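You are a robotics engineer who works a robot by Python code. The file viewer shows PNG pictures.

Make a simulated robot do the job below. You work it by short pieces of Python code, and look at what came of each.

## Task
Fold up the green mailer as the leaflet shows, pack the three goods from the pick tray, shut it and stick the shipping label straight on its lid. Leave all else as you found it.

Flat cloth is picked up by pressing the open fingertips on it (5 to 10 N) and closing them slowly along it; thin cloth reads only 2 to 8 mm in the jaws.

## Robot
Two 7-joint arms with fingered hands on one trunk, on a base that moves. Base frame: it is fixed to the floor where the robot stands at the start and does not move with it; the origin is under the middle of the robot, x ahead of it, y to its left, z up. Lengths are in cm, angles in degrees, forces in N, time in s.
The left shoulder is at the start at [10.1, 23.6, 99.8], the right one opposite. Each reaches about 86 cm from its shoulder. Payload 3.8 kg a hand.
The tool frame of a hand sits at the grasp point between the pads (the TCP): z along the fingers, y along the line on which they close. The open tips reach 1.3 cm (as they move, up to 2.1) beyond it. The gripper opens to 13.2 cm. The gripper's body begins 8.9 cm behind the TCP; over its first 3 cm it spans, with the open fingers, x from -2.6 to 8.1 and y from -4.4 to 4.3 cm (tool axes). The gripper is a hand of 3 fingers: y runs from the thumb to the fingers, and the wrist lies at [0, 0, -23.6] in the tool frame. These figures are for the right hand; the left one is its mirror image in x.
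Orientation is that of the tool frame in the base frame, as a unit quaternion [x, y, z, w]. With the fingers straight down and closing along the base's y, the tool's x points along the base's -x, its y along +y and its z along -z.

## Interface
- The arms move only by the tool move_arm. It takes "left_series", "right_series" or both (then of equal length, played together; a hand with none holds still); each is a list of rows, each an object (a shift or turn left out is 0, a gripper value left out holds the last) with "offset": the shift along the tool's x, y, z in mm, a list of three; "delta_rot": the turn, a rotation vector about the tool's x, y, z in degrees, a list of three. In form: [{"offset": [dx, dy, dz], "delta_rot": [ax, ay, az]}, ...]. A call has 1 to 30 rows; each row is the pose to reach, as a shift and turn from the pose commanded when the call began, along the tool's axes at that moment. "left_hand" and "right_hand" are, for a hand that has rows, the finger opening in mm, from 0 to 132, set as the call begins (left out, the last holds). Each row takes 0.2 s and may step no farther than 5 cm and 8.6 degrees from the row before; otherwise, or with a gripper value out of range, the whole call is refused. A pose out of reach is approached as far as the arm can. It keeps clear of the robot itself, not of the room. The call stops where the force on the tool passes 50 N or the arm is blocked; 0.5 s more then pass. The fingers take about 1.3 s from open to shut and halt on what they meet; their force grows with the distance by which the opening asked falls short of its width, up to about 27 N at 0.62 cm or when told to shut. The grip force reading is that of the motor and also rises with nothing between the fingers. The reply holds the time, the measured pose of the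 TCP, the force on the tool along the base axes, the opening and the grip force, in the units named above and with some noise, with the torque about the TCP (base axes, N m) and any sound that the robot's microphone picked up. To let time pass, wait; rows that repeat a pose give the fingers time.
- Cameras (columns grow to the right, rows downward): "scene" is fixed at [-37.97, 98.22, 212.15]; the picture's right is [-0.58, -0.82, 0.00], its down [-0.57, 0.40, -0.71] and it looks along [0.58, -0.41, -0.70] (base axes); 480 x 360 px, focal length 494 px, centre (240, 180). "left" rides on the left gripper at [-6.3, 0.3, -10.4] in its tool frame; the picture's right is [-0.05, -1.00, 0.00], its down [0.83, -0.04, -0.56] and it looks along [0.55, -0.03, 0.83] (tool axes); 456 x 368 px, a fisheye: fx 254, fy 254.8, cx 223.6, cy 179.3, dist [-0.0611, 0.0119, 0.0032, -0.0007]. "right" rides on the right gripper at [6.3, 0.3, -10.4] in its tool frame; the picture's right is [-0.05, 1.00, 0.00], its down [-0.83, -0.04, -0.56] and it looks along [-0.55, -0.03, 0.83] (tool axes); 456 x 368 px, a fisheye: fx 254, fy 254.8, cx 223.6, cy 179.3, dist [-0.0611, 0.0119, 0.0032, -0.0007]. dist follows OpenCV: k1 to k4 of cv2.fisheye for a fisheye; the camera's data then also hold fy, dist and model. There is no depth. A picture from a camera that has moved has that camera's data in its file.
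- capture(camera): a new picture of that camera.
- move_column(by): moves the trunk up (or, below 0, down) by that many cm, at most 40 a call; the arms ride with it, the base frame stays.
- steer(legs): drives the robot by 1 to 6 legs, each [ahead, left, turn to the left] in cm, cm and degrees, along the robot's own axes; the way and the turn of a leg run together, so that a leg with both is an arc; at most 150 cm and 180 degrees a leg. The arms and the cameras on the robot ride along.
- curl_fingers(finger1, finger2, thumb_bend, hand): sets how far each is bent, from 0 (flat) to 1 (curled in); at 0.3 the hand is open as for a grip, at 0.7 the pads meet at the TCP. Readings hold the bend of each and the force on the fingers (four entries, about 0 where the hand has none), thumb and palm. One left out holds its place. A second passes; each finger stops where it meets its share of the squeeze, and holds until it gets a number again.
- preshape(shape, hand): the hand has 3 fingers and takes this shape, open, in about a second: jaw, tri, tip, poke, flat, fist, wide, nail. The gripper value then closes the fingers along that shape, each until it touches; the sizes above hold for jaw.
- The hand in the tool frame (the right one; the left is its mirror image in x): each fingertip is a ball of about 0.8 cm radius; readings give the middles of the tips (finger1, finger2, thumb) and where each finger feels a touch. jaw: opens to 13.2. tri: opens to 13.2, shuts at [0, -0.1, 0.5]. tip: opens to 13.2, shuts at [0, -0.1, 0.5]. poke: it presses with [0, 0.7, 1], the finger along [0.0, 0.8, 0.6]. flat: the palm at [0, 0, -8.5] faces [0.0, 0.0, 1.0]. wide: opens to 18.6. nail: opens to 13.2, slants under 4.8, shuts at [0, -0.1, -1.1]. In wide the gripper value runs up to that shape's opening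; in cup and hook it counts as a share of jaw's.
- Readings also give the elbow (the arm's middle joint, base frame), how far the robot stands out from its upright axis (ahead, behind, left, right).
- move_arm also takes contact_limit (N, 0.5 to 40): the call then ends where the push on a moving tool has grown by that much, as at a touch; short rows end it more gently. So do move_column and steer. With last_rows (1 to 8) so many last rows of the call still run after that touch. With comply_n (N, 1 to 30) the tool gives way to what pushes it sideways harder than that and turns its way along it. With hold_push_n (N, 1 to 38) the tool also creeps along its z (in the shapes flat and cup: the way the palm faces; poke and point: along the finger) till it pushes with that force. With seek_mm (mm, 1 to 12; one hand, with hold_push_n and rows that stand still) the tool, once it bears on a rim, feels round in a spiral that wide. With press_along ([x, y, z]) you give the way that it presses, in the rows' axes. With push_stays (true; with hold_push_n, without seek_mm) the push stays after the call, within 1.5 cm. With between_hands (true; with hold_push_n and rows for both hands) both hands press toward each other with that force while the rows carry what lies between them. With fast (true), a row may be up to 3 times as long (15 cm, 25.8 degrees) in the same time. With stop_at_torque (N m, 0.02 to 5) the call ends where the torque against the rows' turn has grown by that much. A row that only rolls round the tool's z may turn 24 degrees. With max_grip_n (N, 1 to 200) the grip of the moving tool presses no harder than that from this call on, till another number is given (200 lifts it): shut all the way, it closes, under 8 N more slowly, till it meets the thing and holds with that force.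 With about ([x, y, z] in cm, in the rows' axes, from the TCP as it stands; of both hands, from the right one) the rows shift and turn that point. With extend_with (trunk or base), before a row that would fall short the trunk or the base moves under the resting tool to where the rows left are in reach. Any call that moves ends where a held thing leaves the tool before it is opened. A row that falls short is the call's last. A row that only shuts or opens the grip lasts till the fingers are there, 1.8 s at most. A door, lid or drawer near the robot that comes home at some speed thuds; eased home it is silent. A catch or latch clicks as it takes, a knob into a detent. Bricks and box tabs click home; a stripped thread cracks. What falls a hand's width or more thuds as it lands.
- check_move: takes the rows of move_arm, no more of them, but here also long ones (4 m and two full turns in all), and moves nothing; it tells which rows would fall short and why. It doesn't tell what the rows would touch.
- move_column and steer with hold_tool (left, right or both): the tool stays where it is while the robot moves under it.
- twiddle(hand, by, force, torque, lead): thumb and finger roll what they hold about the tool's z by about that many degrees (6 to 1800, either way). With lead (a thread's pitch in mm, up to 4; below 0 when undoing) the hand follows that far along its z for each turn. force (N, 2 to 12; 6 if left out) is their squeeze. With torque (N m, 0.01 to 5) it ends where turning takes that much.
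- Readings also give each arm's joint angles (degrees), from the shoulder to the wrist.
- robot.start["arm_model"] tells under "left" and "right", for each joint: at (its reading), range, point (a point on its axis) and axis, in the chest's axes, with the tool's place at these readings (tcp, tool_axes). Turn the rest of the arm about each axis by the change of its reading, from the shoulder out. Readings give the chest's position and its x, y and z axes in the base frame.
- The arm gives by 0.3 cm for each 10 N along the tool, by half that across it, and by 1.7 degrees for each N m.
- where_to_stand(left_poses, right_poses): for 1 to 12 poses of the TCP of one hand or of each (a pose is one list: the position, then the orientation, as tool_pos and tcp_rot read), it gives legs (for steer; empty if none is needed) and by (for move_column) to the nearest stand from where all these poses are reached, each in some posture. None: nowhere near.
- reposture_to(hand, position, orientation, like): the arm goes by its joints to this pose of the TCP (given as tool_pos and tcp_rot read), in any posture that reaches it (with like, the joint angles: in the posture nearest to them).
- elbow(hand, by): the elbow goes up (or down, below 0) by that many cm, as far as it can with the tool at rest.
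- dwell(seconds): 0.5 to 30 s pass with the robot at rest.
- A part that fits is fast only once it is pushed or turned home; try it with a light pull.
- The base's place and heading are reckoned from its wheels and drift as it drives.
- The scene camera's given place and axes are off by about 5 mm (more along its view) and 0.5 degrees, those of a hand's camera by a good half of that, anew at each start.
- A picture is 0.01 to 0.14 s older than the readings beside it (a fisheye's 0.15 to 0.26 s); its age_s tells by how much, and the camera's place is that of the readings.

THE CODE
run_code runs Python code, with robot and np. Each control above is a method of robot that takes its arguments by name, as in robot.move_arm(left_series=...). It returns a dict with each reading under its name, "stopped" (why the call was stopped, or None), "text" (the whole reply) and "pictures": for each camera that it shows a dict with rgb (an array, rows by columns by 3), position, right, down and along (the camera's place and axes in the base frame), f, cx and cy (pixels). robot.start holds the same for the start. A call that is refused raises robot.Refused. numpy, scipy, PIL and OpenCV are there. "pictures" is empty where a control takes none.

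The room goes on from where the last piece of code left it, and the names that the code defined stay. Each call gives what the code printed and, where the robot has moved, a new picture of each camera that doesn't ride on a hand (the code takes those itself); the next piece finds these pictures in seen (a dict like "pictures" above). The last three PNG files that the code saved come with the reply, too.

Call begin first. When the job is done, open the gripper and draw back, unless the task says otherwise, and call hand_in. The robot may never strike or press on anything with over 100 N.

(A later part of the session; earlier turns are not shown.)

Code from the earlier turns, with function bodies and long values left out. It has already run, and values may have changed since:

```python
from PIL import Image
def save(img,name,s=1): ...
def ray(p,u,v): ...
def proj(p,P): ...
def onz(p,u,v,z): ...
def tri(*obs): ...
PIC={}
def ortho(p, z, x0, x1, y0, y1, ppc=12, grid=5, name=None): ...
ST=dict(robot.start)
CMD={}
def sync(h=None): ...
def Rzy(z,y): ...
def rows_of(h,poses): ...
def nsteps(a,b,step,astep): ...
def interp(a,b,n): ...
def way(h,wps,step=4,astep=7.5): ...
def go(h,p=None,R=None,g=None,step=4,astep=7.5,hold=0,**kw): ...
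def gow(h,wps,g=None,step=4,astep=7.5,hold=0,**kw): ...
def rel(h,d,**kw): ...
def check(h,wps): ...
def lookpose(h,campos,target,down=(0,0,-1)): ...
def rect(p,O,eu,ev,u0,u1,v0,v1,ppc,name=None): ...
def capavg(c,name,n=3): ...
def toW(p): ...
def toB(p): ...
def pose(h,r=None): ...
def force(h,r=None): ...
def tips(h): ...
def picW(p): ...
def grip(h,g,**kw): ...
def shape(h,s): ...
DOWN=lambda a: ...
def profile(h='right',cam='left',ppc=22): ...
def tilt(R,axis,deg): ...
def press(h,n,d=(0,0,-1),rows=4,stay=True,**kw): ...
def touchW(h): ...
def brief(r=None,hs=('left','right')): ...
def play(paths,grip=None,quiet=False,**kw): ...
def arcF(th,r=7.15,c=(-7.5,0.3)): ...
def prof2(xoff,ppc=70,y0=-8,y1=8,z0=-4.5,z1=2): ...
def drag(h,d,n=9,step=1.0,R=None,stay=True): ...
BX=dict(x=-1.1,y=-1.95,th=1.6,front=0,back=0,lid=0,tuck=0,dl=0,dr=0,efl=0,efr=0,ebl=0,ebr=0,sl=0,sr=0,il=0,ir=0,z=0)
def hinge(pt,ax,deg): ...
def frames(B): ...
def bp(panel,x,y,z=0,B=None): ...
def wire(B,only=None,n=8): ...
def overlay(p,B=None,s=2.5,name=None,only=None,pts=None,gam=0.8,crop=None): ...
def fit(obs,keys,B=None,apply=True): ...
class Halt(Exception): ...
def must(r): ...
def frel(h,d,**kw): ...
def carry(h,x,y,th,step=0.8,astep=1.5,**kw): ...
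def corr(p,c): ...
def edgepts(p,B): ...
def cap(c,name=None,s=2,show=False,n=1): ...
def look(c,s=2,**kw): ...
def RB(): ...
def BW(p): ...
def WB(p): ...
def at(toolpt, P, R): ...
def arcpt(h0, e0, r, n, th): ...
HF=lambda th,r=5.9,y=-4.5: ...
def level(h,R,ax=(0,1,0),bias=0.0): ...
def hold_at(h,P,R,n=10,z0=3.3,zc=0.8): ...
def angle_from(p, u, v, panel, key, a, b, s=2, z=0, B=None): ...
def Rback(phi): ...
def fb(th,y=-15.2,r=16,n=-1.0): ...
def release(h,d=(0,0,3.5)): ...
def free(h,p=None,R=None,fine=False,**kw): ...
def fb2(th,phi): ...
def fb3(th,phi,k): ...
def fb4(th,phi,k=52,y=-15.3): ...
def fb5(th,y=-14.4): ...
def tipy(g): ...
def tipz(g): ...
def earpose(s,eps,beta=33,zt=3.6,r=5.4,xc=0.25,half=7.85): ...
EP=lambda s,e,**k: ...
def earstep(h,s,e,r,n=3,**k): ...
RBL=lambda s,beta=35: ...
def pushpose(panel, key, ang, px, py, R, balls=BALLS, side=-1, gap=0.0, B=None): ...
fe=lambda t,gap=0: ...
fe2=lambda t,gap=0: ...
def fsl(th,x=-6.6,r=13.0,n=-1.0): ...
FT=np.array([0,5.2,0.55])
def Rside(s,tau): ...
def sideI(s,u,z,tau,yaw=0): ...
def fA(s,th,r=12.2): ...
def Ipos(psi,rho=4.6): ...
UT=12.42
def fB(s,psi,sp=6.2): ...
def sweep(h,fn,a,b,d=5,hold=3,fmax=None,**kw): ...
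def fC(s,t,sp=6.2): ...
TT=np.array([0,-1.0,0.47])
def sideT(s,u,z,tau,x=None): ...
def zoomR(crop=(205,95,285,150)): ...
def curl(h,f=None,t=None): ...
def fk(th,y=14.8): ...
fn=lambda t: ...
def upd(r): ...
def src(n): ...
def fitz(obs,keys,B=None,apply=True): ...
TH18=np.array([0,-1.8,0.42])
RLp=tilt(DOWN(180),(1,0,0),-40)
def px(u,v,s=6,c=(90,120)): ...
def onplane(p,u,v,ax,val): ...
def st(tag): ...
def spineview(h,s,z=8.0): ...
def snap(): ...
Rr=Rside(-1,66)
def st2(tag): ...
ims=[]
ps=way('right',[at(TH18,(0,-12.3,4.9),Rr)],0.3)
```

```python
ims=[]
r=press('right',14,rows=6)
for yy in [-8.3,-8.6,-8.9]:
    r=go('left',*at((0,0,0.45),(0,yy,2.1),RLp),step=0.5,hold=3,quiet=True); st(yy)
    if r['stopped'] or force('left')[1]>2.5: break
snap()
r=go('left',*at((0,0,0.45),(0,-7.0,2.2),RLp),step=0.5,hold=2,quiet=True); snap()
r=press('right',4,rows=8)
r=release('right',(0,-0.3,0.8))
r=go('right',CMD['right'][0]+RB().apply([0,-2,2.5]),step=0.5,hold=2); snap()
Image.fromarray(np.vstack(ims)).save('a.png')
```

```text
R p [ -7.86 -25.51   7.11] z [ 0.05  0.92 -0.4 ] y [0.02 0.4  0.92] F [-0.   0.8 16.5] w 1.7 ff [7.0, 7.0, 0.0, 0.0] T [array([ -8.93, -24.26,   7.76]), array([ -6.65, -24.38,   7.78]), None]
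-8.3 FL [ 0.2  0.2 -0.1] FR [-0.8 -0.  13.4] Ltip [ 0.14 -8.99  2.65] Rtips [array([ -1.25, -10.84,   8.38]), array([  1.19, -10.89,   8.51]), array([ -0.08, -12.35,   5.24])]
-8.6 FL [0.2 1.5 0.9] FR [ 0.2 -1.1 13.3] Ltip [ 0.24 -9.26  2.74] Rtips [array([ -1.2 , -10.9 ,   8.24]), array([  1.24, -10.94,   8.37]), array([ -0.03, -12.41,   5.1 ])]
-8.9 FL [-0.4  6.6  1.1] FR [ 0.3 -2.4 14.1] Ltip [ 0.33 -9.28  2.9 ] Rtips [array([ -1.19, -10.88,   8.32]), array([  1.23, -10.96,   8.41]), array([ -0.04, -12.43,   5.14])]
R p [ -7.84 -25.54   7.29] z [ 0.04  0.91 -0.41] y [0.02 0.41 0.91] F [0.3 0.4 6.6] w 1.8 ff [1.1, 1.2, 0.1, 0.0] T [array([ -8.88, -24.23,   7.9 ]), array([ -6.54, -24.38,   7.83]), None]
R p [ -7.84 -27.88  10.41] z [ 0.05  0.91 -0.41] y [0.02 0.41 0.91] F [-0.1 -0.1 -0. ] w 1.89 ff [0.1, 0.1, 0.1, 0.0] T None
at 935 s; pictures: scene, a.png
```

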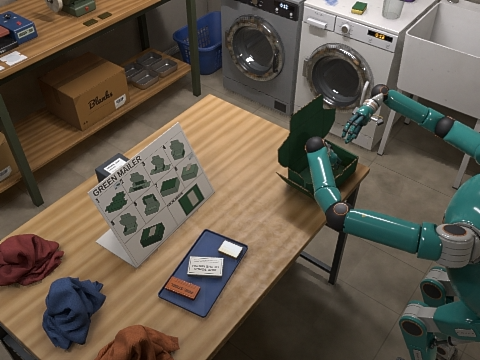

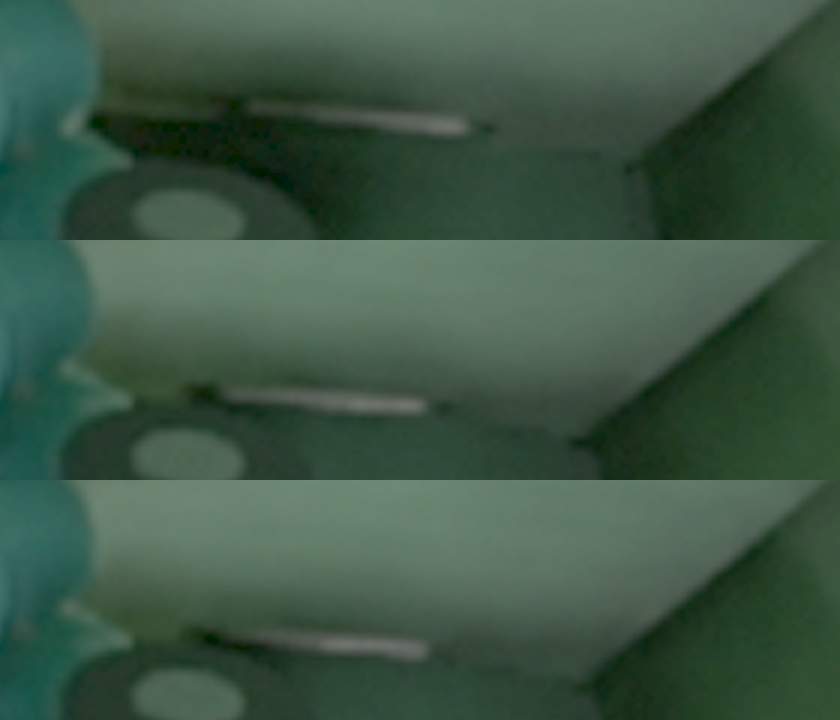

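```python
BX.update(y=-12.9,ir=180,sr=90)
free('left',*at((0,0,0.45),(0,-5.5,4),RLp),step=2)
free('left',*at((0,0,0.45),(0,-5.0,13),RLp))
free('left',*at((0,0,0),(0,6,19),tilt(DOWN(200),(1,0,0),-20)))
free('left',*at((0,0,0),(-1,20,22),Rside(1,20)),g=90)
RRh=tilt(DOWN(180),(1,0,0),7)
free('right',*at((0,0,0),(-1,-14,17),Rside(-1,30)))
free('right',*at((0,0,0),(-1,-4,17),RRh),g=80,fine=True)
look('right',2,gam=0.6); look('left',2,gam=0.6); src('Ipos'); print(UT)
```

```text
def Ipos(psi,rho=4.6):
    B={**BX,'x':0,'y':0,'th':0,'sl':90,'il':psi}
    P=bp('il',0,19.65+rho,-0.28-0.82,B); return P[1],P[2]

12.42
at 946 s; pictures: scene, right.png, left.png
```

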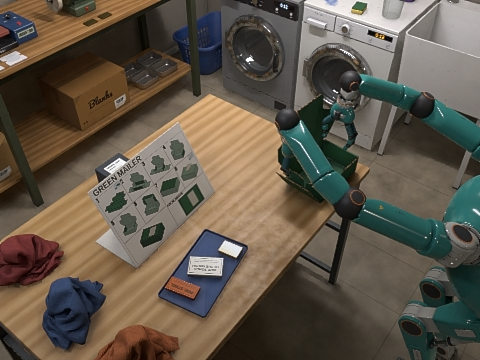

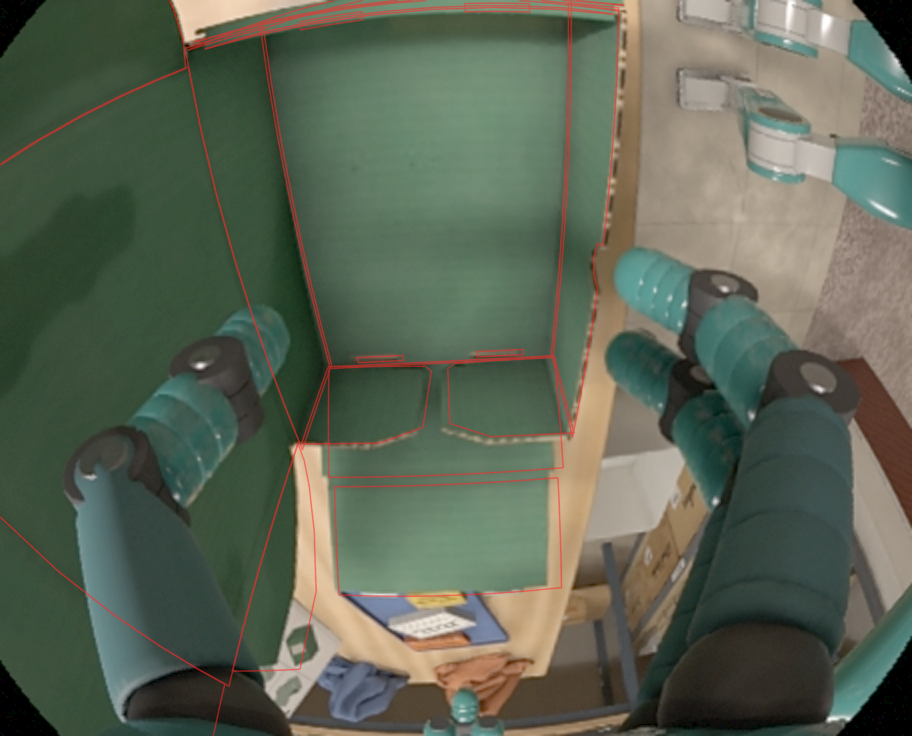

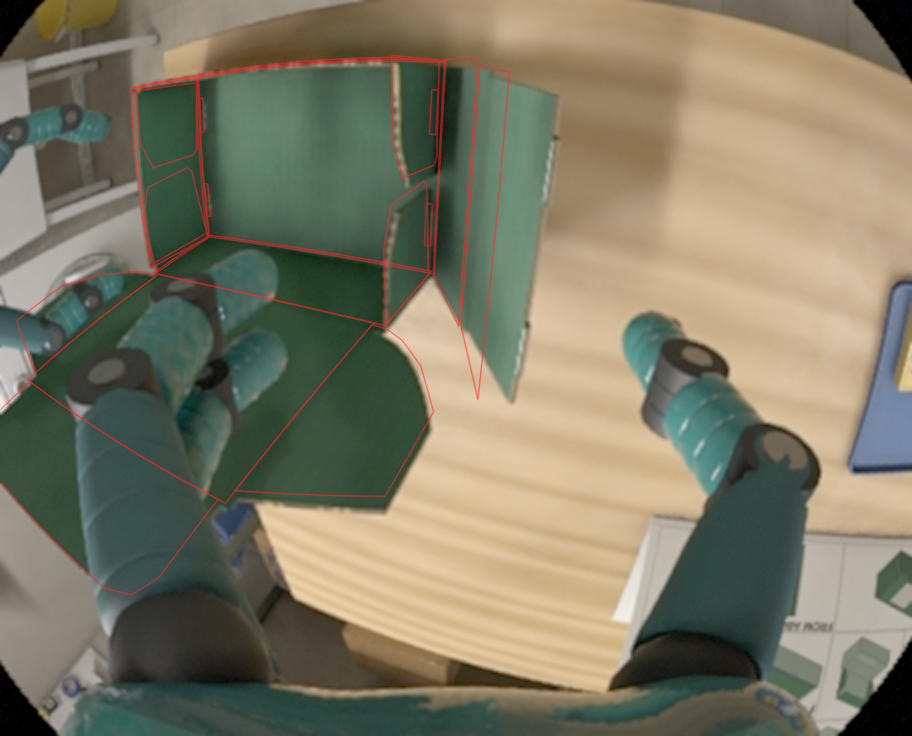

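```python
pl=PIC['left']; pr=PIC['right']
fitz([(pl,2,[(('il',-7.05,26.9,0),(558,96)),(('il',7.05,26.9,0),(513,402)),(('base',7.62,11.45,0),(432,275)),(('back',15.1,11.2,0),(385,329)),(('front',-14.97,11.2,0),(396,63))]),
      (pr,2,[(('il',-7.05,26.9,0),(548,586)),(('il',7.05,26.9,0),(340,593)),(('front',-14.97,11.2,0),(569,437)),(('back',15.1,11.2,0),(296,444)),(('base',7.62,11.2,0),(328,366))])],['x','y','th','sl','back','front'])
BX['dl']=3
grip('right',0,n=10,quiet=True)
r=hold_at('right',(-1,-1.5),RRh,n=12,z0=4.0,zc=0.6)
curl('left',0.43,0.7); print(ST['left_fingertips'])
print(check('left',[fA(1,35),fA(1,50),fA(1,75),fA(1,97),sideT(1,12.45,6,62),sideT(1,12.45,6,30),sideT(1,12.45,6,0),sideT(1,12.45,3,0)])['text'][:200])
for th in (35,45,55,75,97):
    p_,R_=fA(1,th); print(th,'thumb',WB(p_+R_.apply(TT)).round(1),'fing',WB(p_+R_.apply(FT)).round(1),'wrist',WB(p_+R_.apply([0,0,-23.6])).round(1))
```

```text
{'x': -7.15, 'y': -12.83, 'th': -4.18, 'sl': 50.34, 'back': 84.42, 'front': 89.0} res px [ 1.1 -2.5 -0.9  0.7  0.2  1.  -0.8  0.3 -0.4 -0.8  0.2 -0.4 -1.2 -1.8 -0.8  1.4  0.1  2.  -1.6 -0.8]
R p [ -8.36 -14.16   1.59] z [ 0.01  0.12 -0.99] y [-1.    0.07 -0.01] F [-2.8 -0.9  9.4] w 0.0 ff [22.4, 0.1, 0.1, 0.0] T [array([ -8.33, -15.21,   0.86]), None, None]
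curl 0.43 0.7 bend [0.43, 0.43, 0.7] F [ 0.1 -0.1  0.3] ff [0.0, 0.0, 0.1, 0.0, 0.1, 0.0] tips [array([-2.4, 14.8, 23.2]), array([ 0. , 14.8, 23.3]), array([-1.3, 20.7, 21.3])]
[[-1.23, 5.29, 0.64], [1.16, 5.39, 0.48], [0.0, -0.92, 0.36]]
every row is in reach
left fingertips at the last pose, as now bent (base frame): [[53.2, -0.5, 82.8], [55.5, -0.1, 82.9], [53.0, 5.7, 83.0]]
every row is in reach
left fingertips at the last pose, as now bent (base frame): [[53.2, -0.5, 82.8], [55.5, -0.1, 82.9], [53.0, 5.7, 83.0]]
35 thumb [-0.  23.7  0.4] fing [ 0.3 22.   6.4] wrist [-4.  46.3  7.8]
45 thumb [ 0.1 22.9  2.3] fing [ 0.3 20.8  8.1] wrist [-2.3 45.1 11.4]
55 thumb [ 0.2 21.9  4. ] fing [ 0.3 19.3  9.6] wrist [-0.5 43.4 14.7]
75 thumb [ 0.3 18.4  6.2] fing [ 0.3 15.6 11.7] wrist [ 0.3 39.6 17.6]
97 thumb [ 0.3 13.9  7. ] fing [ 0.3 11.  12.4] wrist [ 0.3 34.7 19.2]
at 958 s; pictures: scene
```

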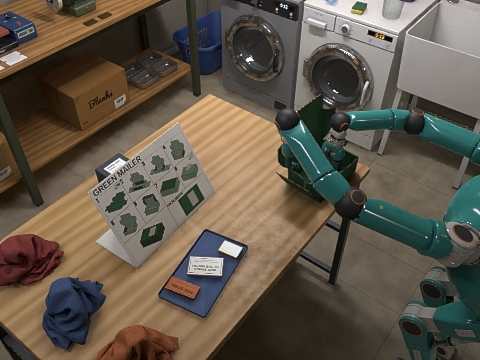

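```python
def fA2(th,r=12.2):
    P=arcpt((0,11.45,0.18),(0,1,0),r,-1.0,th); return sideI(1,P[1],P[2],62)
free('left',*sideI(1,25,17,50))
free('left',*sideI(1,24,10,62))
free('left',*fA2(49),fine=True)
for a,b in((49,70),(70,85),(85,95)):
    sweep('left',fA2,a,b,d=3)
print(force('right').round(1))
BX.update(sl=90,il=20)
look('right',2,gam=0.6); look('left',2,gam=0.6);
```

```text
>> ['left hand out of reach, approached as far as the arm can: row 5 (row 5: joint 6 at its end (1 is at the shoulder); short by 1.5 cm and 4.0 degrees)']
  [left off by 1.43 cm 3.3 deg] chest axes: [[0.8054, 0.2426, -0.5407], [-0.2885, 0.9575, -0.0001], [0.5177, 0.1561, 0.8412]]
   >> ['left hand out of reach, approached as far as the arm can: row 3 (row 3: the arm is stretched; short by 2.1 cm and 3.0 degrees)']
  [left off by 2.04 cm 3.6 deg] chest axes: [[0.8057, 0.2428, -0.5403], [-0.2886, 0.9575, 0.0001], [0.5173, 0.1558, 0.8415]]
Traceback (most recent call last):
  File "code153", line 4, in <module>
    free('left',*sideI(1,24,10,62))
    ~~~~^^^^^^^^^^^^^^^^^^^^^^^^^^^
  File "code58", line 16, in free
    if np.linalg.norm(m[0]-tgt[0])>1.5 or np.degrees((m[1].inv()*tgt[1]).magnitude())>5: raise Halt('short '+h+str(m[0])+[l for l in r['text'].split('\n') if 'reach' in l].__str__())
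                                                                                         ^^^^^^^^^^^^^^^^^^^^^^^^^^^^^^^^^^^^^^^^^^^^^^^^^^^^^^^^^^^^^^^^^^^^^^^^^^^^^^^^^^^^^^^^^^^^^
Halt: short left[-5.04 13.92  7.7 ]['left hand out of reach, approached as far as the arm can: row 3 (row 3: the arm is stretched; short by 2.1 cm and 3.0 degrees)']
at 960 s; pictures: scene
```

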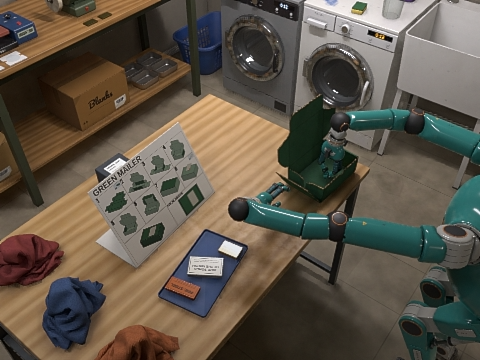

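```python
sync('left'); print([WB(t).round(1) for t in tips('left')], ST['left_joint angles'])
c=check('left',[fA2(49),fA2(60),fA2(75),fA2(97),sideT(1,12.45,6,62),sideT(1,12.45,6,30),sideT(1,12.45,6,0),sideT(1,12.45,3,0)])
print([ (j['range']) for j in robot.start['arm_model']['left']['joints']] if 'joints' in robot.start['arm_model']['left'] else robot.start['arm_model']['left'])
look('left',2,gam=0.6);
```

```text
[array([-1.1, 23.5, 11.9]), array([ 1.3, 23.6, 12. ]), array([ 0.1, 27. ,  6.7])] [111.5, 55.2, -63.0, 10.8, -41.7, 110.7, 78.0]
every row is in reach
left fingertips at the last pose, as now bent (base frame): [[53.0, -0.5, 82.8], [55.4, -0.1, 82.9], [52.9, 5.7, 83.0]]
{'at': [96.22, 85.59, -29.89, 113.3, -73.55, 115.16, -33.44], 'range': [[-66.0, 170.0], [-23.0, 147.0], [-147.0, 147.0], [2.0, 144.0], [-164.0, 164.0], [-115.0, 115.0], [-172.0, 172.0]], 'point': [[2.0, 17.39, 0.0], [4.03, 23.62, 2.16], [7.57, 32.1, 5.19], [16.91, 50.57, 14.66], [20.16, 45.23, 22.44], [24.05, 29.95, 35.12], [27.01, 29.95, 30.48]], 'axis': [[0.0, -0.9553, -0.2955], [-0.1083, -0.2938, 0.9497], [-0.3659, -0.8765, -0.3129], [0.8553, -0.1842, -0.4842], [-0.1921, 0.7552, -0.6267], [0.7036, 0.5512, 0.4485], [-0.5375, 0.0, 0.8433]], 'slides': [False, False, False, False, False, False, False], 'tcp': [36.76, 29.95, 15.19], 'tool_axes': [[-0.8433, -0.0002, -0.5375], [-0.0001, 1.0, -0.0001], [0.5375, 0.0, -0.8433]]}
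at 960 s; pictures: scene, left.png
```

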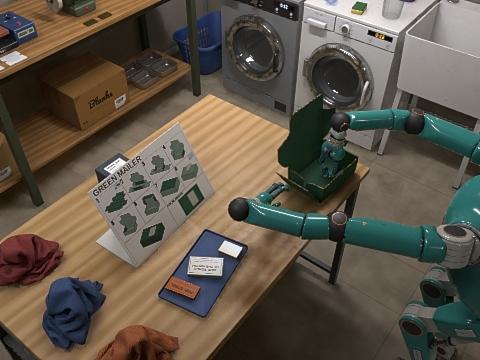

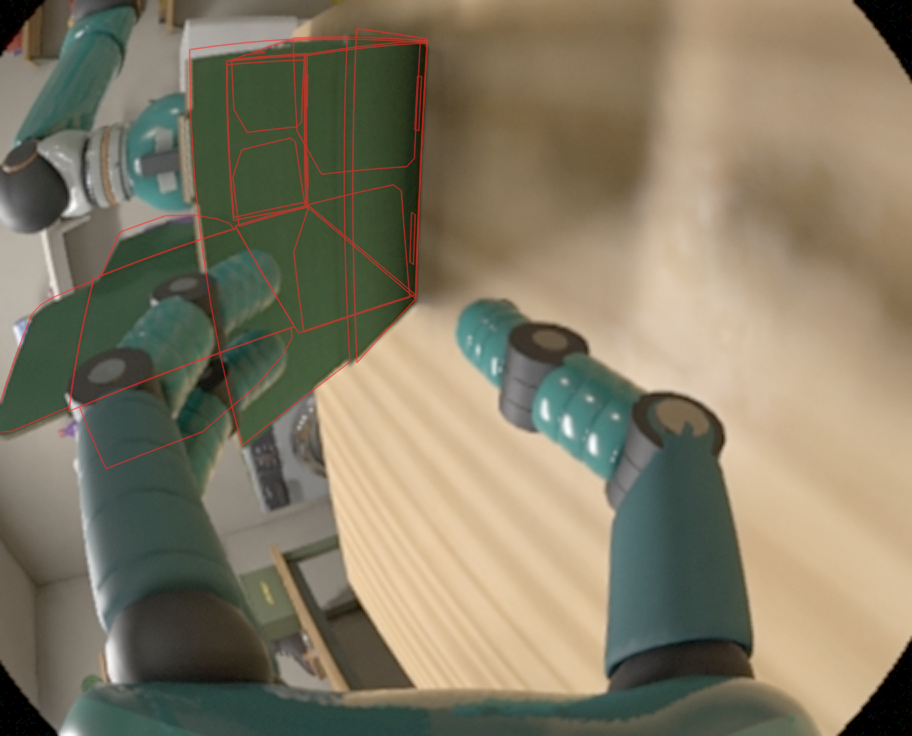

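```python
free('left',*sideI(1,22.3,10.0,62),step=1.5)
free('left',*fA2(52),step=1.0)
for a,b in((52,70),(70,85),(85,95)):
    sweep('left',fA2,a,b,d=3)
print(force('right').round(1))
BX.update(sl=90,il=20)
look('right',2,gam=0.6); look('left',2,gam=0.6);
```

```text
70 F [ 0.1   0.22 -0.51] ff [0.1, 0.0, 0.0, 0.0, 0.1, 0.1] T None
   85 F [ 0.01  0.51 -0.1 ] ff [0.0, 0.4, 0.0, 0.1, 0.0, 0.0] T [None, array([ 2. , 12.7, 12.2]), None]
   95 F [0.35 1.04 0.21] ff [0.1, 1.3, 0.0, 0.0, 0.0, 0.0] T [None, array([ 1.7, 10.5, 12.3]), None]
[-2.4 -1.2 11.4]
at 968 s; pictures: scene, right.png, left.png
```

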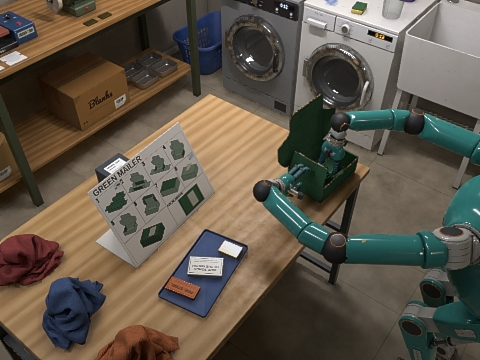

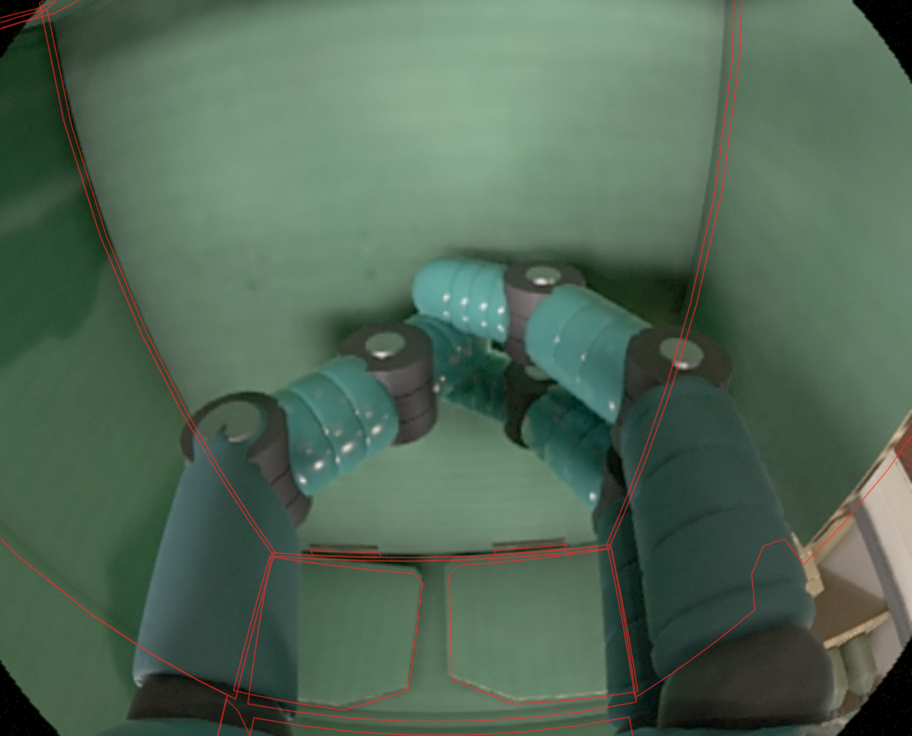

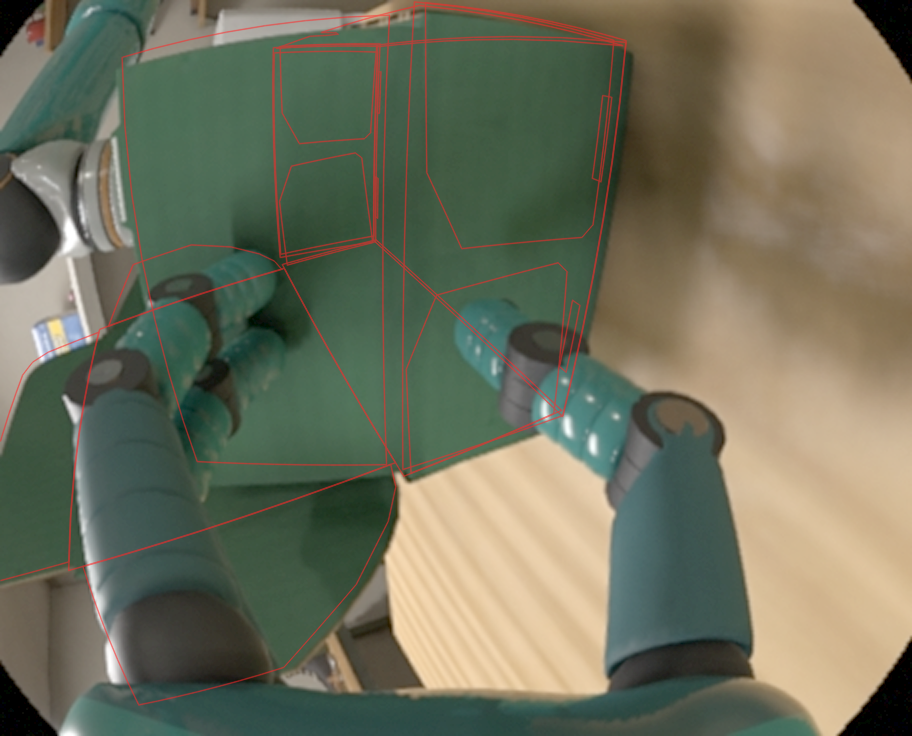

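```python
def lt(tag=''):
    print(tag,'F',force('left').round(1),'ff',ST['left_finger forces'],'tips',[WB(t).round(1) for t in tips('left')],'FR',force('right').round(1))
go('left',*sideT(1,12.55,6.0,62),step=0.5,hold=2,quiet=True); lt()
fT=lambda tau: sideT(1,12.55,6.0,tau)
for a,b in((62,52),(52,42),(42,32),(32,24)):
    sweep('left',fT,a,b,d=2.5); lt(b)
    if max(ST['left_finger forces'][:2])>4: break
BX.update(il=90)
look('right',2,gam=0.6); look('left',2,gam=0.6);
```

```text
F [0.9 2.4 1.5] ff [2.3, 0.0, 0.1, 0.0, 0.0, 0.0] tips [array([-0.9,  9.9, 11.4]), array([ 1.5, 10. , 11.3]), array([ 0.3, 12.8,  5.9])] FR [-2.9 -1.1 11.3]
   52 F [0.6  2.26 1.58] ff [2.7, 0.0, 0.1, 0.1, 0.1, 0.0] T [array([-0.7,  8. , 10.5]), None, None]
52 F [0.6 2.3 1.6] ff [2.7, 0.0, 0.1, 0.1, 0.1, 0.0] tips [array([-0.9,  9. , 11. ]), array([ 1.5,  8.8, 10.9]), array([ 0.3, 12.8,  6.1])] FR [-2.4 -0.8 11.3]
   42 F [0.11 1.49 2.29] ff [0.8, 1.4, 0.1, 0.0, 0.0, 0.1] T [array([-0.8,  7.6,  9.6]), array([1.5, 7.6, 9.7]), None]
42 F [0.1 1.5 2.3] ff [0.8, 1.4, 0.1, 0.0, 0.0, 0.1] tips [array([-0.9,  8.2, 10.3]), array([ 1.5,  8.2, 10.1]), array([ 0.3, 12.8,  6.1])] FR [-2.  -0.9 11. ]
   32 F [0.23 0.68 2.37] ff [1.4, 0.6, 0.1, 0.1, 0.1, 0.1] T [array([-1. ,  7.4,  8.4]), array([1.4, 7.3, 8.4]), None]
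32 F [0.2 0.7 2.4] ff [1.4, 0.6, 0.1, 0.1, 0.1, 0.1] tips [array([-1. ,  7.4,  9.1]), array([1.4, 7.4, 9.1]), array([ 0.2, 12.7,  6. ])] FR [-2.  -0.5 11.1]
L p [-6.07 -0.77  7.03] z [-0.04 -0.53 -0.85] y [-0.06 -0.84  0.53] F [-0.8 -0.3  2.4] w 4.55 ff [2.7, 0.1, 0.5, 0.1] T [array([-7.62, -5.42,  8.48]), None, array([-6.05, -1.08,  6.22])]
  ** stopped in row 2 (left hand) the held thing left the tool; the commanded pose is now the measured one
STOPPED: stopped in row 2 (left hand): the held thing left the tool; the commanded pose is now the measured one
L p [-5.81 -0.9   6.9 ] z [-0.04 -0.48 -0.87] y [-0.06 -0.87  0.48] F [-0.4 -0.2  2.5] w 4.92 ff [0.5, 1.8, 0.0, 0.1] T [array([-7.28, -5.81,  8.33]), array([-4.96, -5.99,  8.28]), None]
  ** stopped in row 3 (left hand) the held thing left the tool; the commanded pose is now the measured one
STOPPED: stopped in row 3 (left hand): the held thing left the tool; the commanded pose is now the measured one
L p [-5.99 -1.05  6.78] z [-0.03 -0.42 -0.91] y [-0.06 -0.9   0.42] F [0.2 0.8 1. ] w 5.07 ff [1.1, 1.0, 0.0, 0.1] T [array([-7.55, -6.21,  7.86]), array([-5.3 , -6.24,  7.88]), None]
  ** stopped in row 5 (left hand) the held thing left the tool; the commanded pose is now the measured one
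STOPPED: stopped in row 5 (left hand): the held thing left the tool; the commanded pose is now the measured one
   24 F [-0.02  0.26  1.53] ff [0.4, 1.8, 0.0, 0.0, 0.0, 0.0] T [array([-1. ,  7. ,  7.5]), array([1.3, 7. , 7.6]), None]
24 F [-0.   0.3  1.5] ff [0.4, 1.8, 0.0, 0.0, 0.0, 0.0] tips [array([-1.1,  7.1,  8.3]), array([1.4, 6.9, 8.1]), array([ 0.2, 12.9,  5.8])] FR [-2.1 -0.7 11. ]
at 980 s; pictures: scene, right.png, left.png
```

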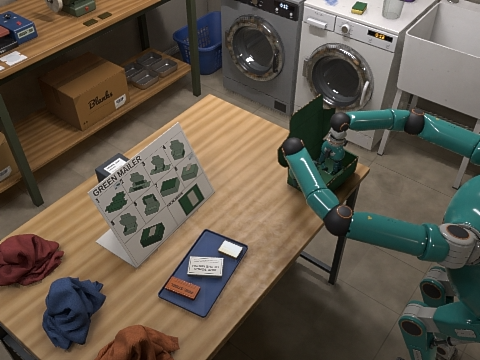

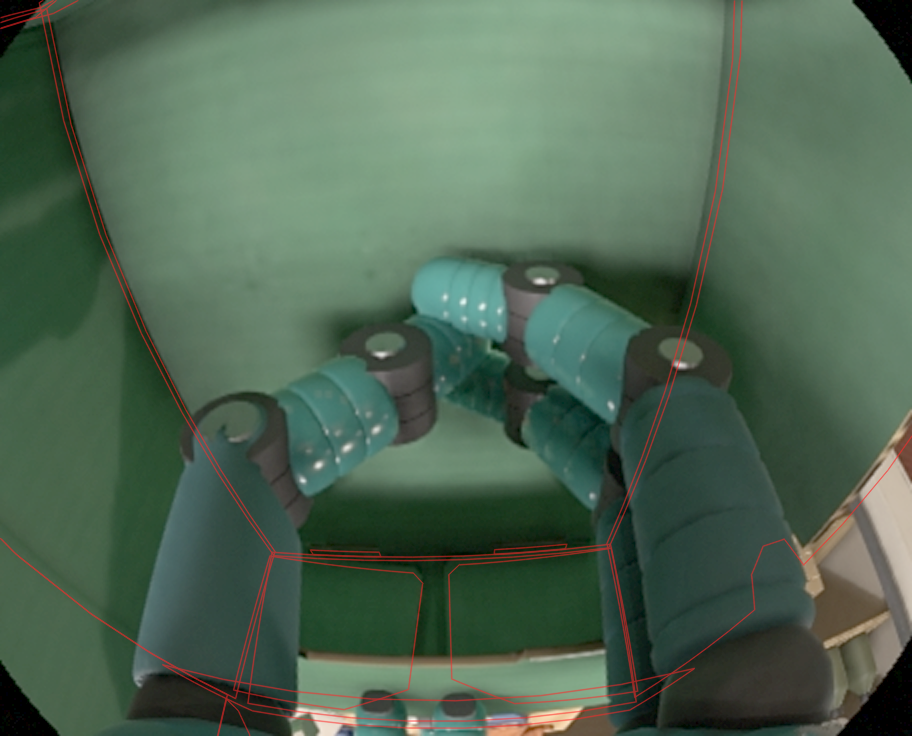

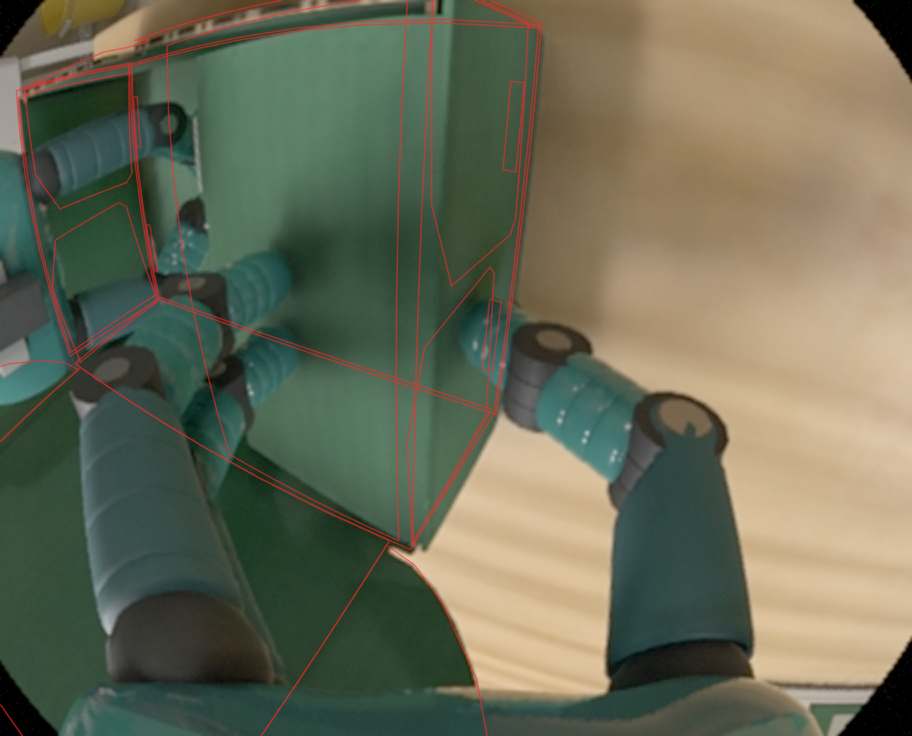

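```python
def fT2(t):
    tau=np.interp(t,[0,1,2],[24,4,0]); z=np.interp(t,[0,1,2],[6.0,5.6,3.8]); u=np.interp(t,[0,0.3,2],[12.5,12.3,12.3])
    return sideT(1,u,z,tau)
for a,b in((0,0.4),(0.4,0.7),(0.7,1.0),(1.0,1.4),(1.4,2)):
    sweep('left',fT2,a,b,d=0.1); lt(b)
    if sum(ST['left_finger forces'][:2])>5: break
BX.update(il=135)
look('right',2,gam=0.6); look('left',2,gam=0.6);
```

```text
0 F [-0.31  1.21  1.69] ff [0.9, 0.9, 0.0, 0.0, 1.7, 0.1] T [array([-0.9,  6.5,  6.7]), array([1.4, 6.5, 6.8]), array([ 0.2, 11.5,  6. ])]
0.4 F [-0.3  1.2  1.7] ff [0.9, 0.9, 0.0, 0.0, 1.7, 0.1] tips [array([-0.9,  6.3,  7.4]), array([1.5, 6.3, 7.4]), array([ 0.2, 12.3,  5.9])] FR [-2.3 -0.8 11.5]
    1 F [0.28 1.21 1.62] ff [1.9, 0.2, 0.0, 0.0, 2.0, 0.0] T [array([-0.8,  6.5,  6.1]), None, array([ 0.4, 11.7,  5.9])]
0.7 F [0.3 1.2 1.6] ff [1.9, 0.2, 0.0, 0.0, 2.0, 0.0] tips [array([-0.8,  6.2,  6.6]), array([1.5, 6.2, 6.7]), array([ 0.4, 12.4,  5.9])] FR [-2.2 -0.7 11.5]
    1 F [-0.35  1.54  1.1 ] ff [1.3, 0.4, 0.0, 0.0, 3.3, 0.0] T [array([-0.8,  6.3,  5.6]), array([1.5, 6. , 5.4]), array([ 0.4, 11.6,  5.7])]
1.0 F [-0.4  1.5  1.1] ff [1.3, 0.4, 0.0, 0.0, 3.3, 0.0] tips [array([-0.8,  5.9,  6.2]), array([1.7, 5.7, 6.2]), array([ 0.4, 12.2,  5.8])] FR [-2.1 -0.8 11.1]
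    1 F [0.2  0.63 1.5 ] ff [1.7, 0.1, 0.0, 0.1, 2.8, 0.1] T [array([-0.9,  6.4,  4.4]), None, array([ 0.3, 11.6,  4.8])]
1.4 F [0.2 0.6 1.5] ff [1.7, 0.1, 0.0, 0.1, 2.8, 0.1] tips [array([-0.9,  5.9,  4.9]), array([1.6, 5.2, 4.9]), array([ 0.4, 12.3,  4.9])] FR [-2.6 -0.8 11.6]
    2 F [-0.06 -0.51  1.92] ff [0.8, 1.3, 0.1, 0.0, 0.6, 0.1] T [array([-1. ,  6.7,  3.2]), array([1.3, 6.7, 3.2]), array([ 0.3, 11.7,  3.6])]
2 F [-0.1 -0.5  1.9] ff [0.8, 1.3, 0.1, 0.0, 0.6, 0.1] tips [array([-0.9,  6.2,  3.6]), array([1.5, 6.2, 3.6]), array([ 0.2, 12.4,  3.5])] FR [-2.4 -0.5 11.4]
at 989 s; pictures: scene, right.png, left.png
```

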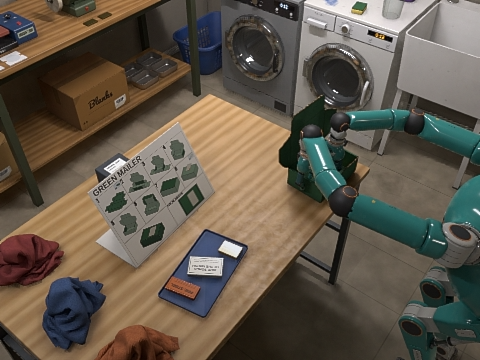

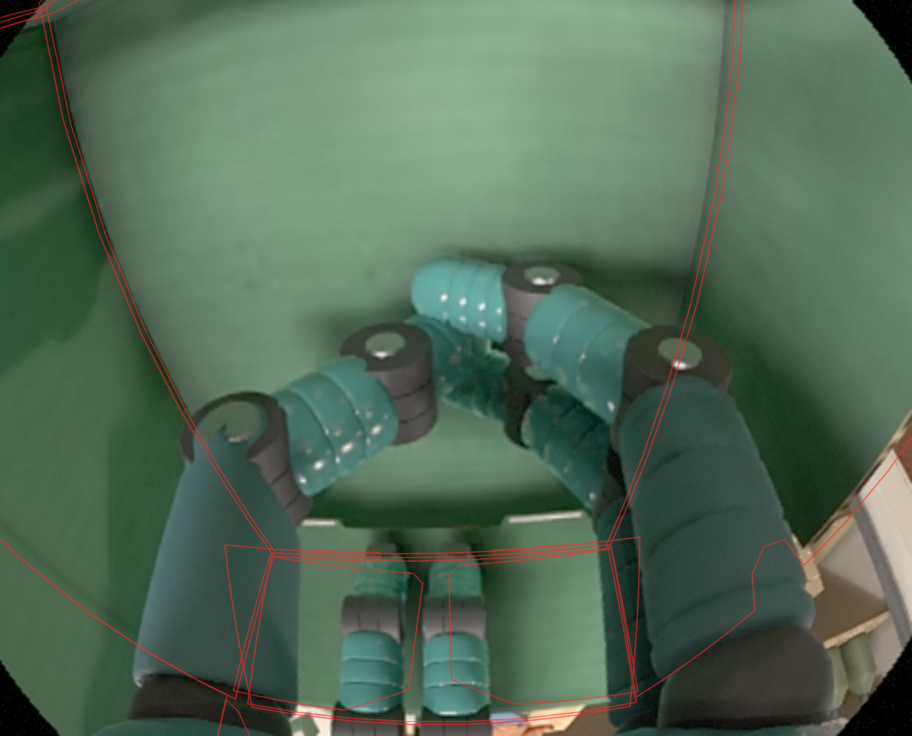

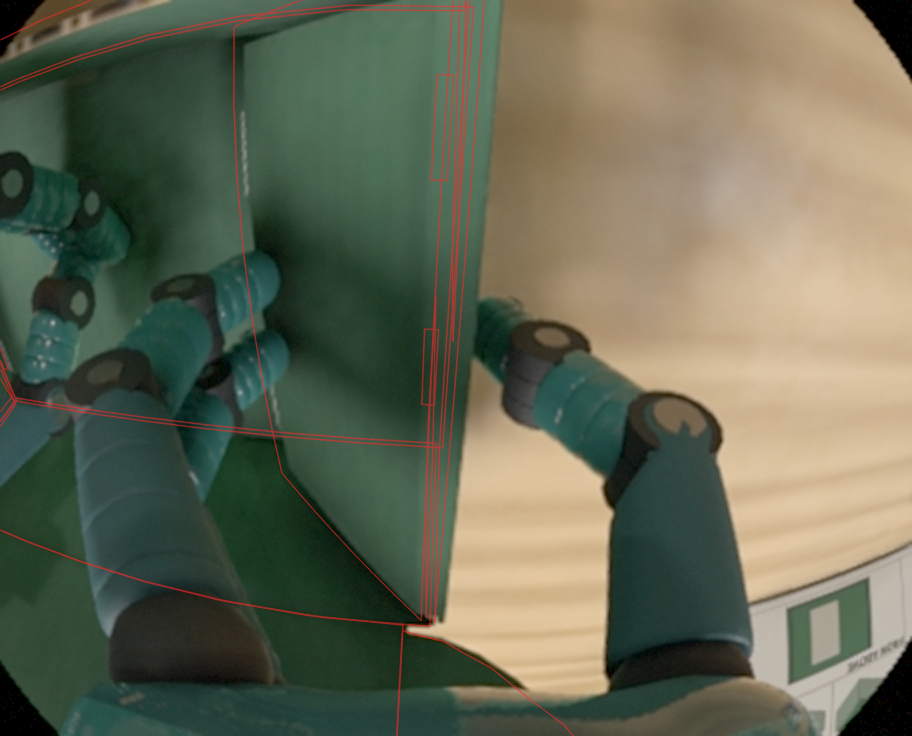

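```python
for b in (0.48,0.53):
    curl('left',b)
go('left',*sideT(1,12.3,2.7,0),step=0.4,hold=2,quiet=True); lt()
for b in (0.58,0.62,0.65,0.68):
    curl('left',b)
BX.update(il=180)
look('right',2,gam=0.6); look('left',2,gam=0.6);
overlay(PIC['right'],B=False,s=6,crop=(130,250,330,310),gam=0.5,name='a.png');
```

```text
curl 0.48 None bend [0.48, 0.48, 0.71] F [0.1 0.4 0.4] ff [0.9, 0.9, 0.0, 0.0, 5.2, 0.1] tips [array([-1. ,  7.2,  3.6]), array([1.4, 7.2, 3.6]), array([ 0.3, 12.4,  3.8])]
curl 0.53 None bend [0.53, 0.54, 0.7] F [-0.1 -0.6  0.3] ff [1.1, 1.4, 0.0, 0.0, 2.4, 0.0] tips [array([-0.9,  7.9,  3.6]), array([1.5, 7.9, 3.6]), array([ 0.3, 12.4,  3.6])]
 F [0.1 1.  3.5] ff [0.6, 1.0, 0.0, 0.0, 0.3, 0.0] tips [array([-1. ,  8. ,  2.5]), array([1.5, 8. , 2.6]), array([ 0.2, 12.6,  2.6])] FR [-2.5 -0.7 11.4]
curl 0.58 None bend [0.58, 0.58, 0.7] F [ 0.2 -0.8  1.2] ff [4.6, 4.9, 0.0, 0.0, 9.0, 0.0] tips [array([-0.9,  8.5,  2.6]), array([1.5, 8.5, 2.4]), array([ 0.2, 12.3,  2.5])]
curl 0.62 None bend [0.59, 0.59, 0.69] F [ 0.  -3.2  1.8] ff [5.7, 4.8, 0.0, 0.0, 6.0, 0.0] tips [array([-0.9,  8.4,  2.6]), array([1.5, 8.4, 2.6]), array([ 0.3, 12.3,  2.6])]
curl 0.65 None bend [0.58, 0.58, 0.68] F [ 0.1 -2.7  2.4] ff [10.8, 12.0, 0.0, 0.0, 17.4, 0.0] tips [array([-0.9,  8.7,  2.6]), array([1.6, 8.6, 2.5]), array([ 0.3, 12.3,  2.9])]
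curl 0.68 None bend [0.58, 0.59, 0.7] F [ 0.1 -4.5  4. ] ff [9.9, 9.2, 0.0, 0.0, 13.1, 0.0] tips [array([-0.9,  8.6,  2.5]), array([1.5, 8.7, 2.4]), array([ 0.3, 12.3,  2.7])]
at 997 s; pictures: scene, right.png, left.png, a.png
```

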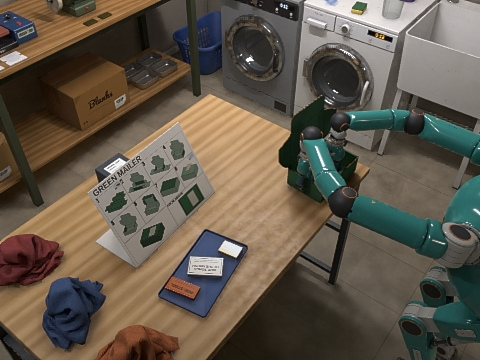

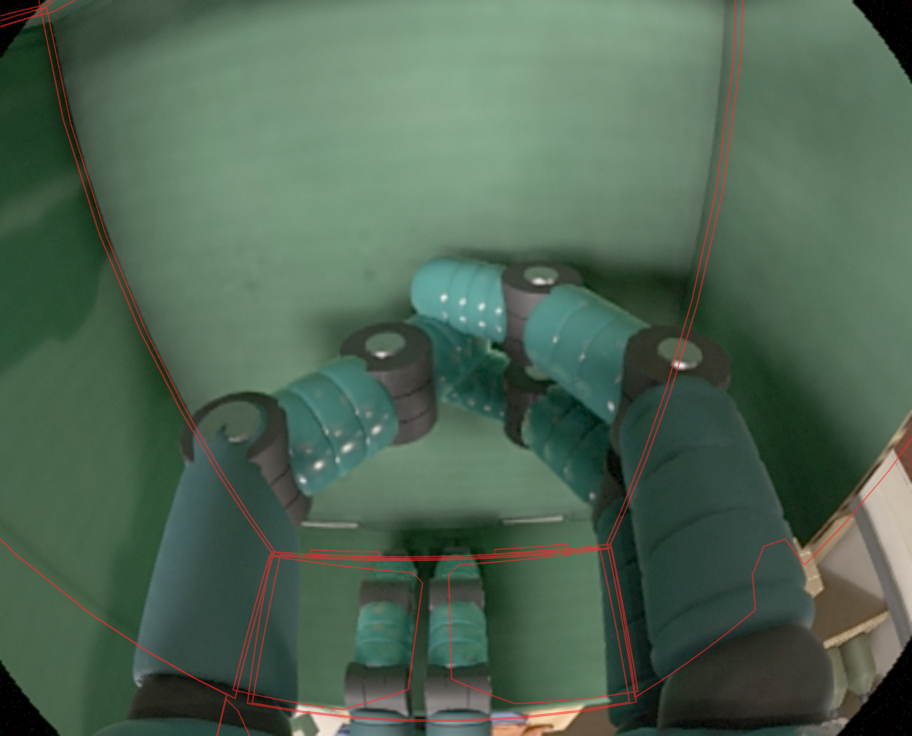

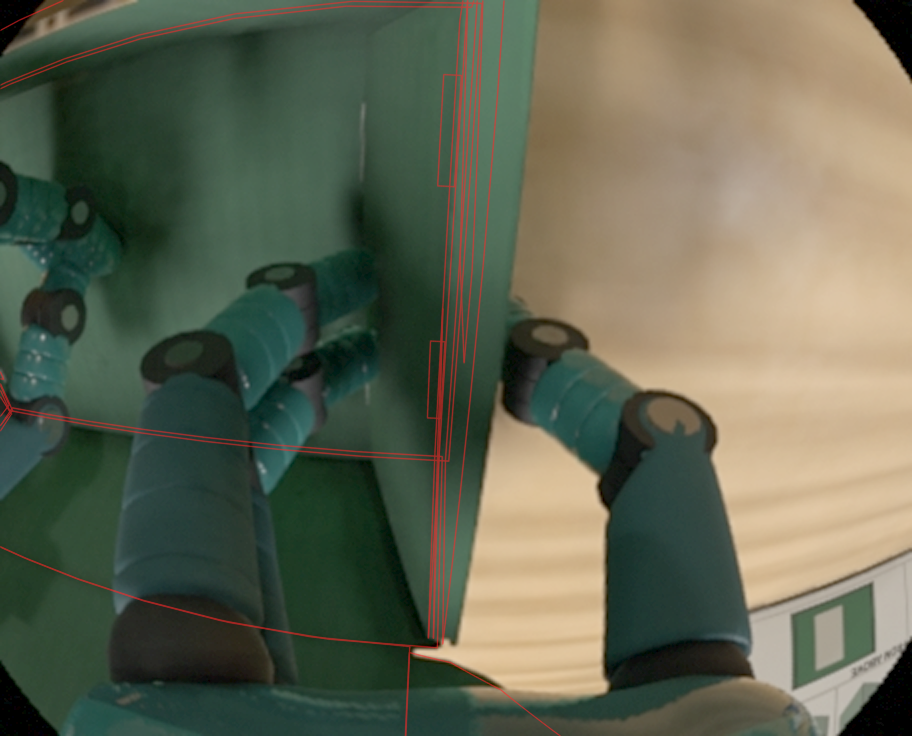

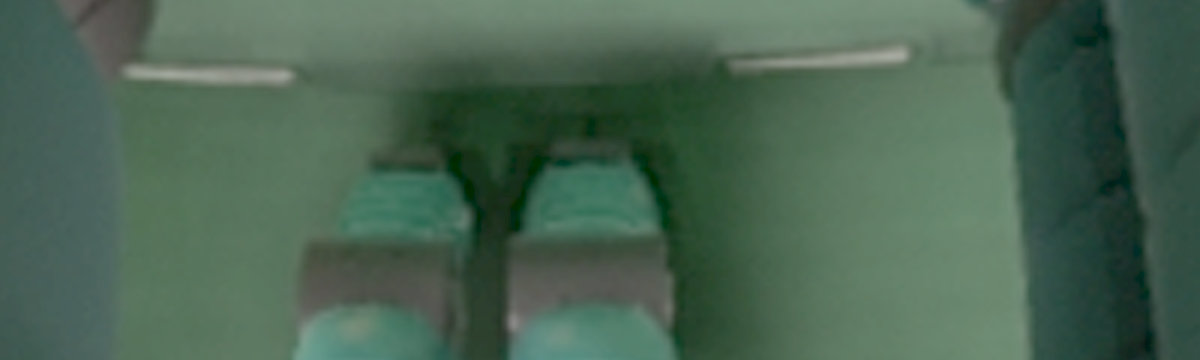

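```python
def fT3(t): return sideT(1,12.3,2.7-0.15*t/10,t)
ims=[]
for a,b in((0,4),(4,8),(8,12)):
    sweep('left',fT3,a,b,d=1.0); lt(b)
    curl('left',0.72)
    ims.append(overlay(cap('right',n=2),B=False,s=6,crop=(130,250,330,300),gam=0.5))
    if WB(tips('left')[0])[1]>9.5: break
Image.fromarray(np.vstack(ims)).save('a.png')
look('left',2,gam=0.6);
```

```text
4 F [ 0.49 -3.37  3.9 ] ff [8.9, 8.6, 0.0, 0.0, 13.2, 0.0] T [array([-0.8,  9.1,  2.4]), array([1.6, 9.2, 2.5]), array([ 0.5, 11.8,  2.7])]
4 F [ 0.5 -3.4  3.9] ff [8.9, 8.6, 0.0, 0.0, 13.2, 0.0] tips [array([-0.7,  8.7,  2.6]), array([1.8, 8.6, 2.6]), array([ 0.5, 12.4,  2.6])] FR [-1.8  0.1 11.4]
curl 0.72 None bend [0.6, 0.6, 0.69] F [ 0.2 -5.4  3.5] ff [7.4, 7.4, 0.0, 0.0, 9.6, 0.0] tips [array([-0.7,  8.9,  2.7]), array([1.7, 9. , 2.6]), array([ 0.5, 12.6,  2.7])]
    8 F [ 0.3  -1.92  2.71] ff [8.3, 8.3, 0.0, 0.0, 14.8, 0.0] T [array([-0.9,  9.5,  2.4]), array([1.3, 9.4, 2.5]), array([ 0.2, 11.7,  2.6])]
8 F [ 0.3 -1.9  2.7] ff [8.3, 8.3, 0.0, 0.0, 14.8, 0.0] tips [array([-0.9,  8.9,  2.7]), array([1.4, 9. , 2.6]), array([ 0.3, 12.4,  2.7])] FR [-0.7  2.8 12.6]
curl 0.72 None bend [0.62, 0.62, 0.7] F [ 0.5 -3.1  3.1] ff [8.8, 8.3, 0.1, 0.0, 14.7, 0.0] tips [array([-1. ,  9.3,  2.6]), array([1.4, 9.2, 2.7]), array([ 0.2, 12.4,  2.6])]
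   12 F [-0.93 -0.55  1.02] ff [7.3, 7.1, 0.0, 0.0, 14.5, 0.1] T [array([-0.7, 10.1,  2.7]), array([ 1.5, 10.1,  2.6]), array([ 0.4, 12. ,  2.6])]
12 F [-0.9 -0.5  1. ] ff [7.3, 7.1, 0.0, 0.0, 14.5, 0.1] tips [array([-0.8,  9.5,  2.7]), array([1.5, 9.5, 2.8]), array([ 0.3, 12.5,  2.6])] FR [-0.7  2.4 12.5]
curl 0.72 None bend [0.64, 0.64, 0.7] F [-1.1 -1.9  0.7] ff [7.2, 6.9, 0.0, 0.0, 12.7, 0.0] tips [array([-0.8,  9.7,  2.7]), array([1.6, 9.8, 2.7]), array([ 0.4, 12.5,  2.4])]
at 1005 s; pictures: scene, a.png, left.png
```

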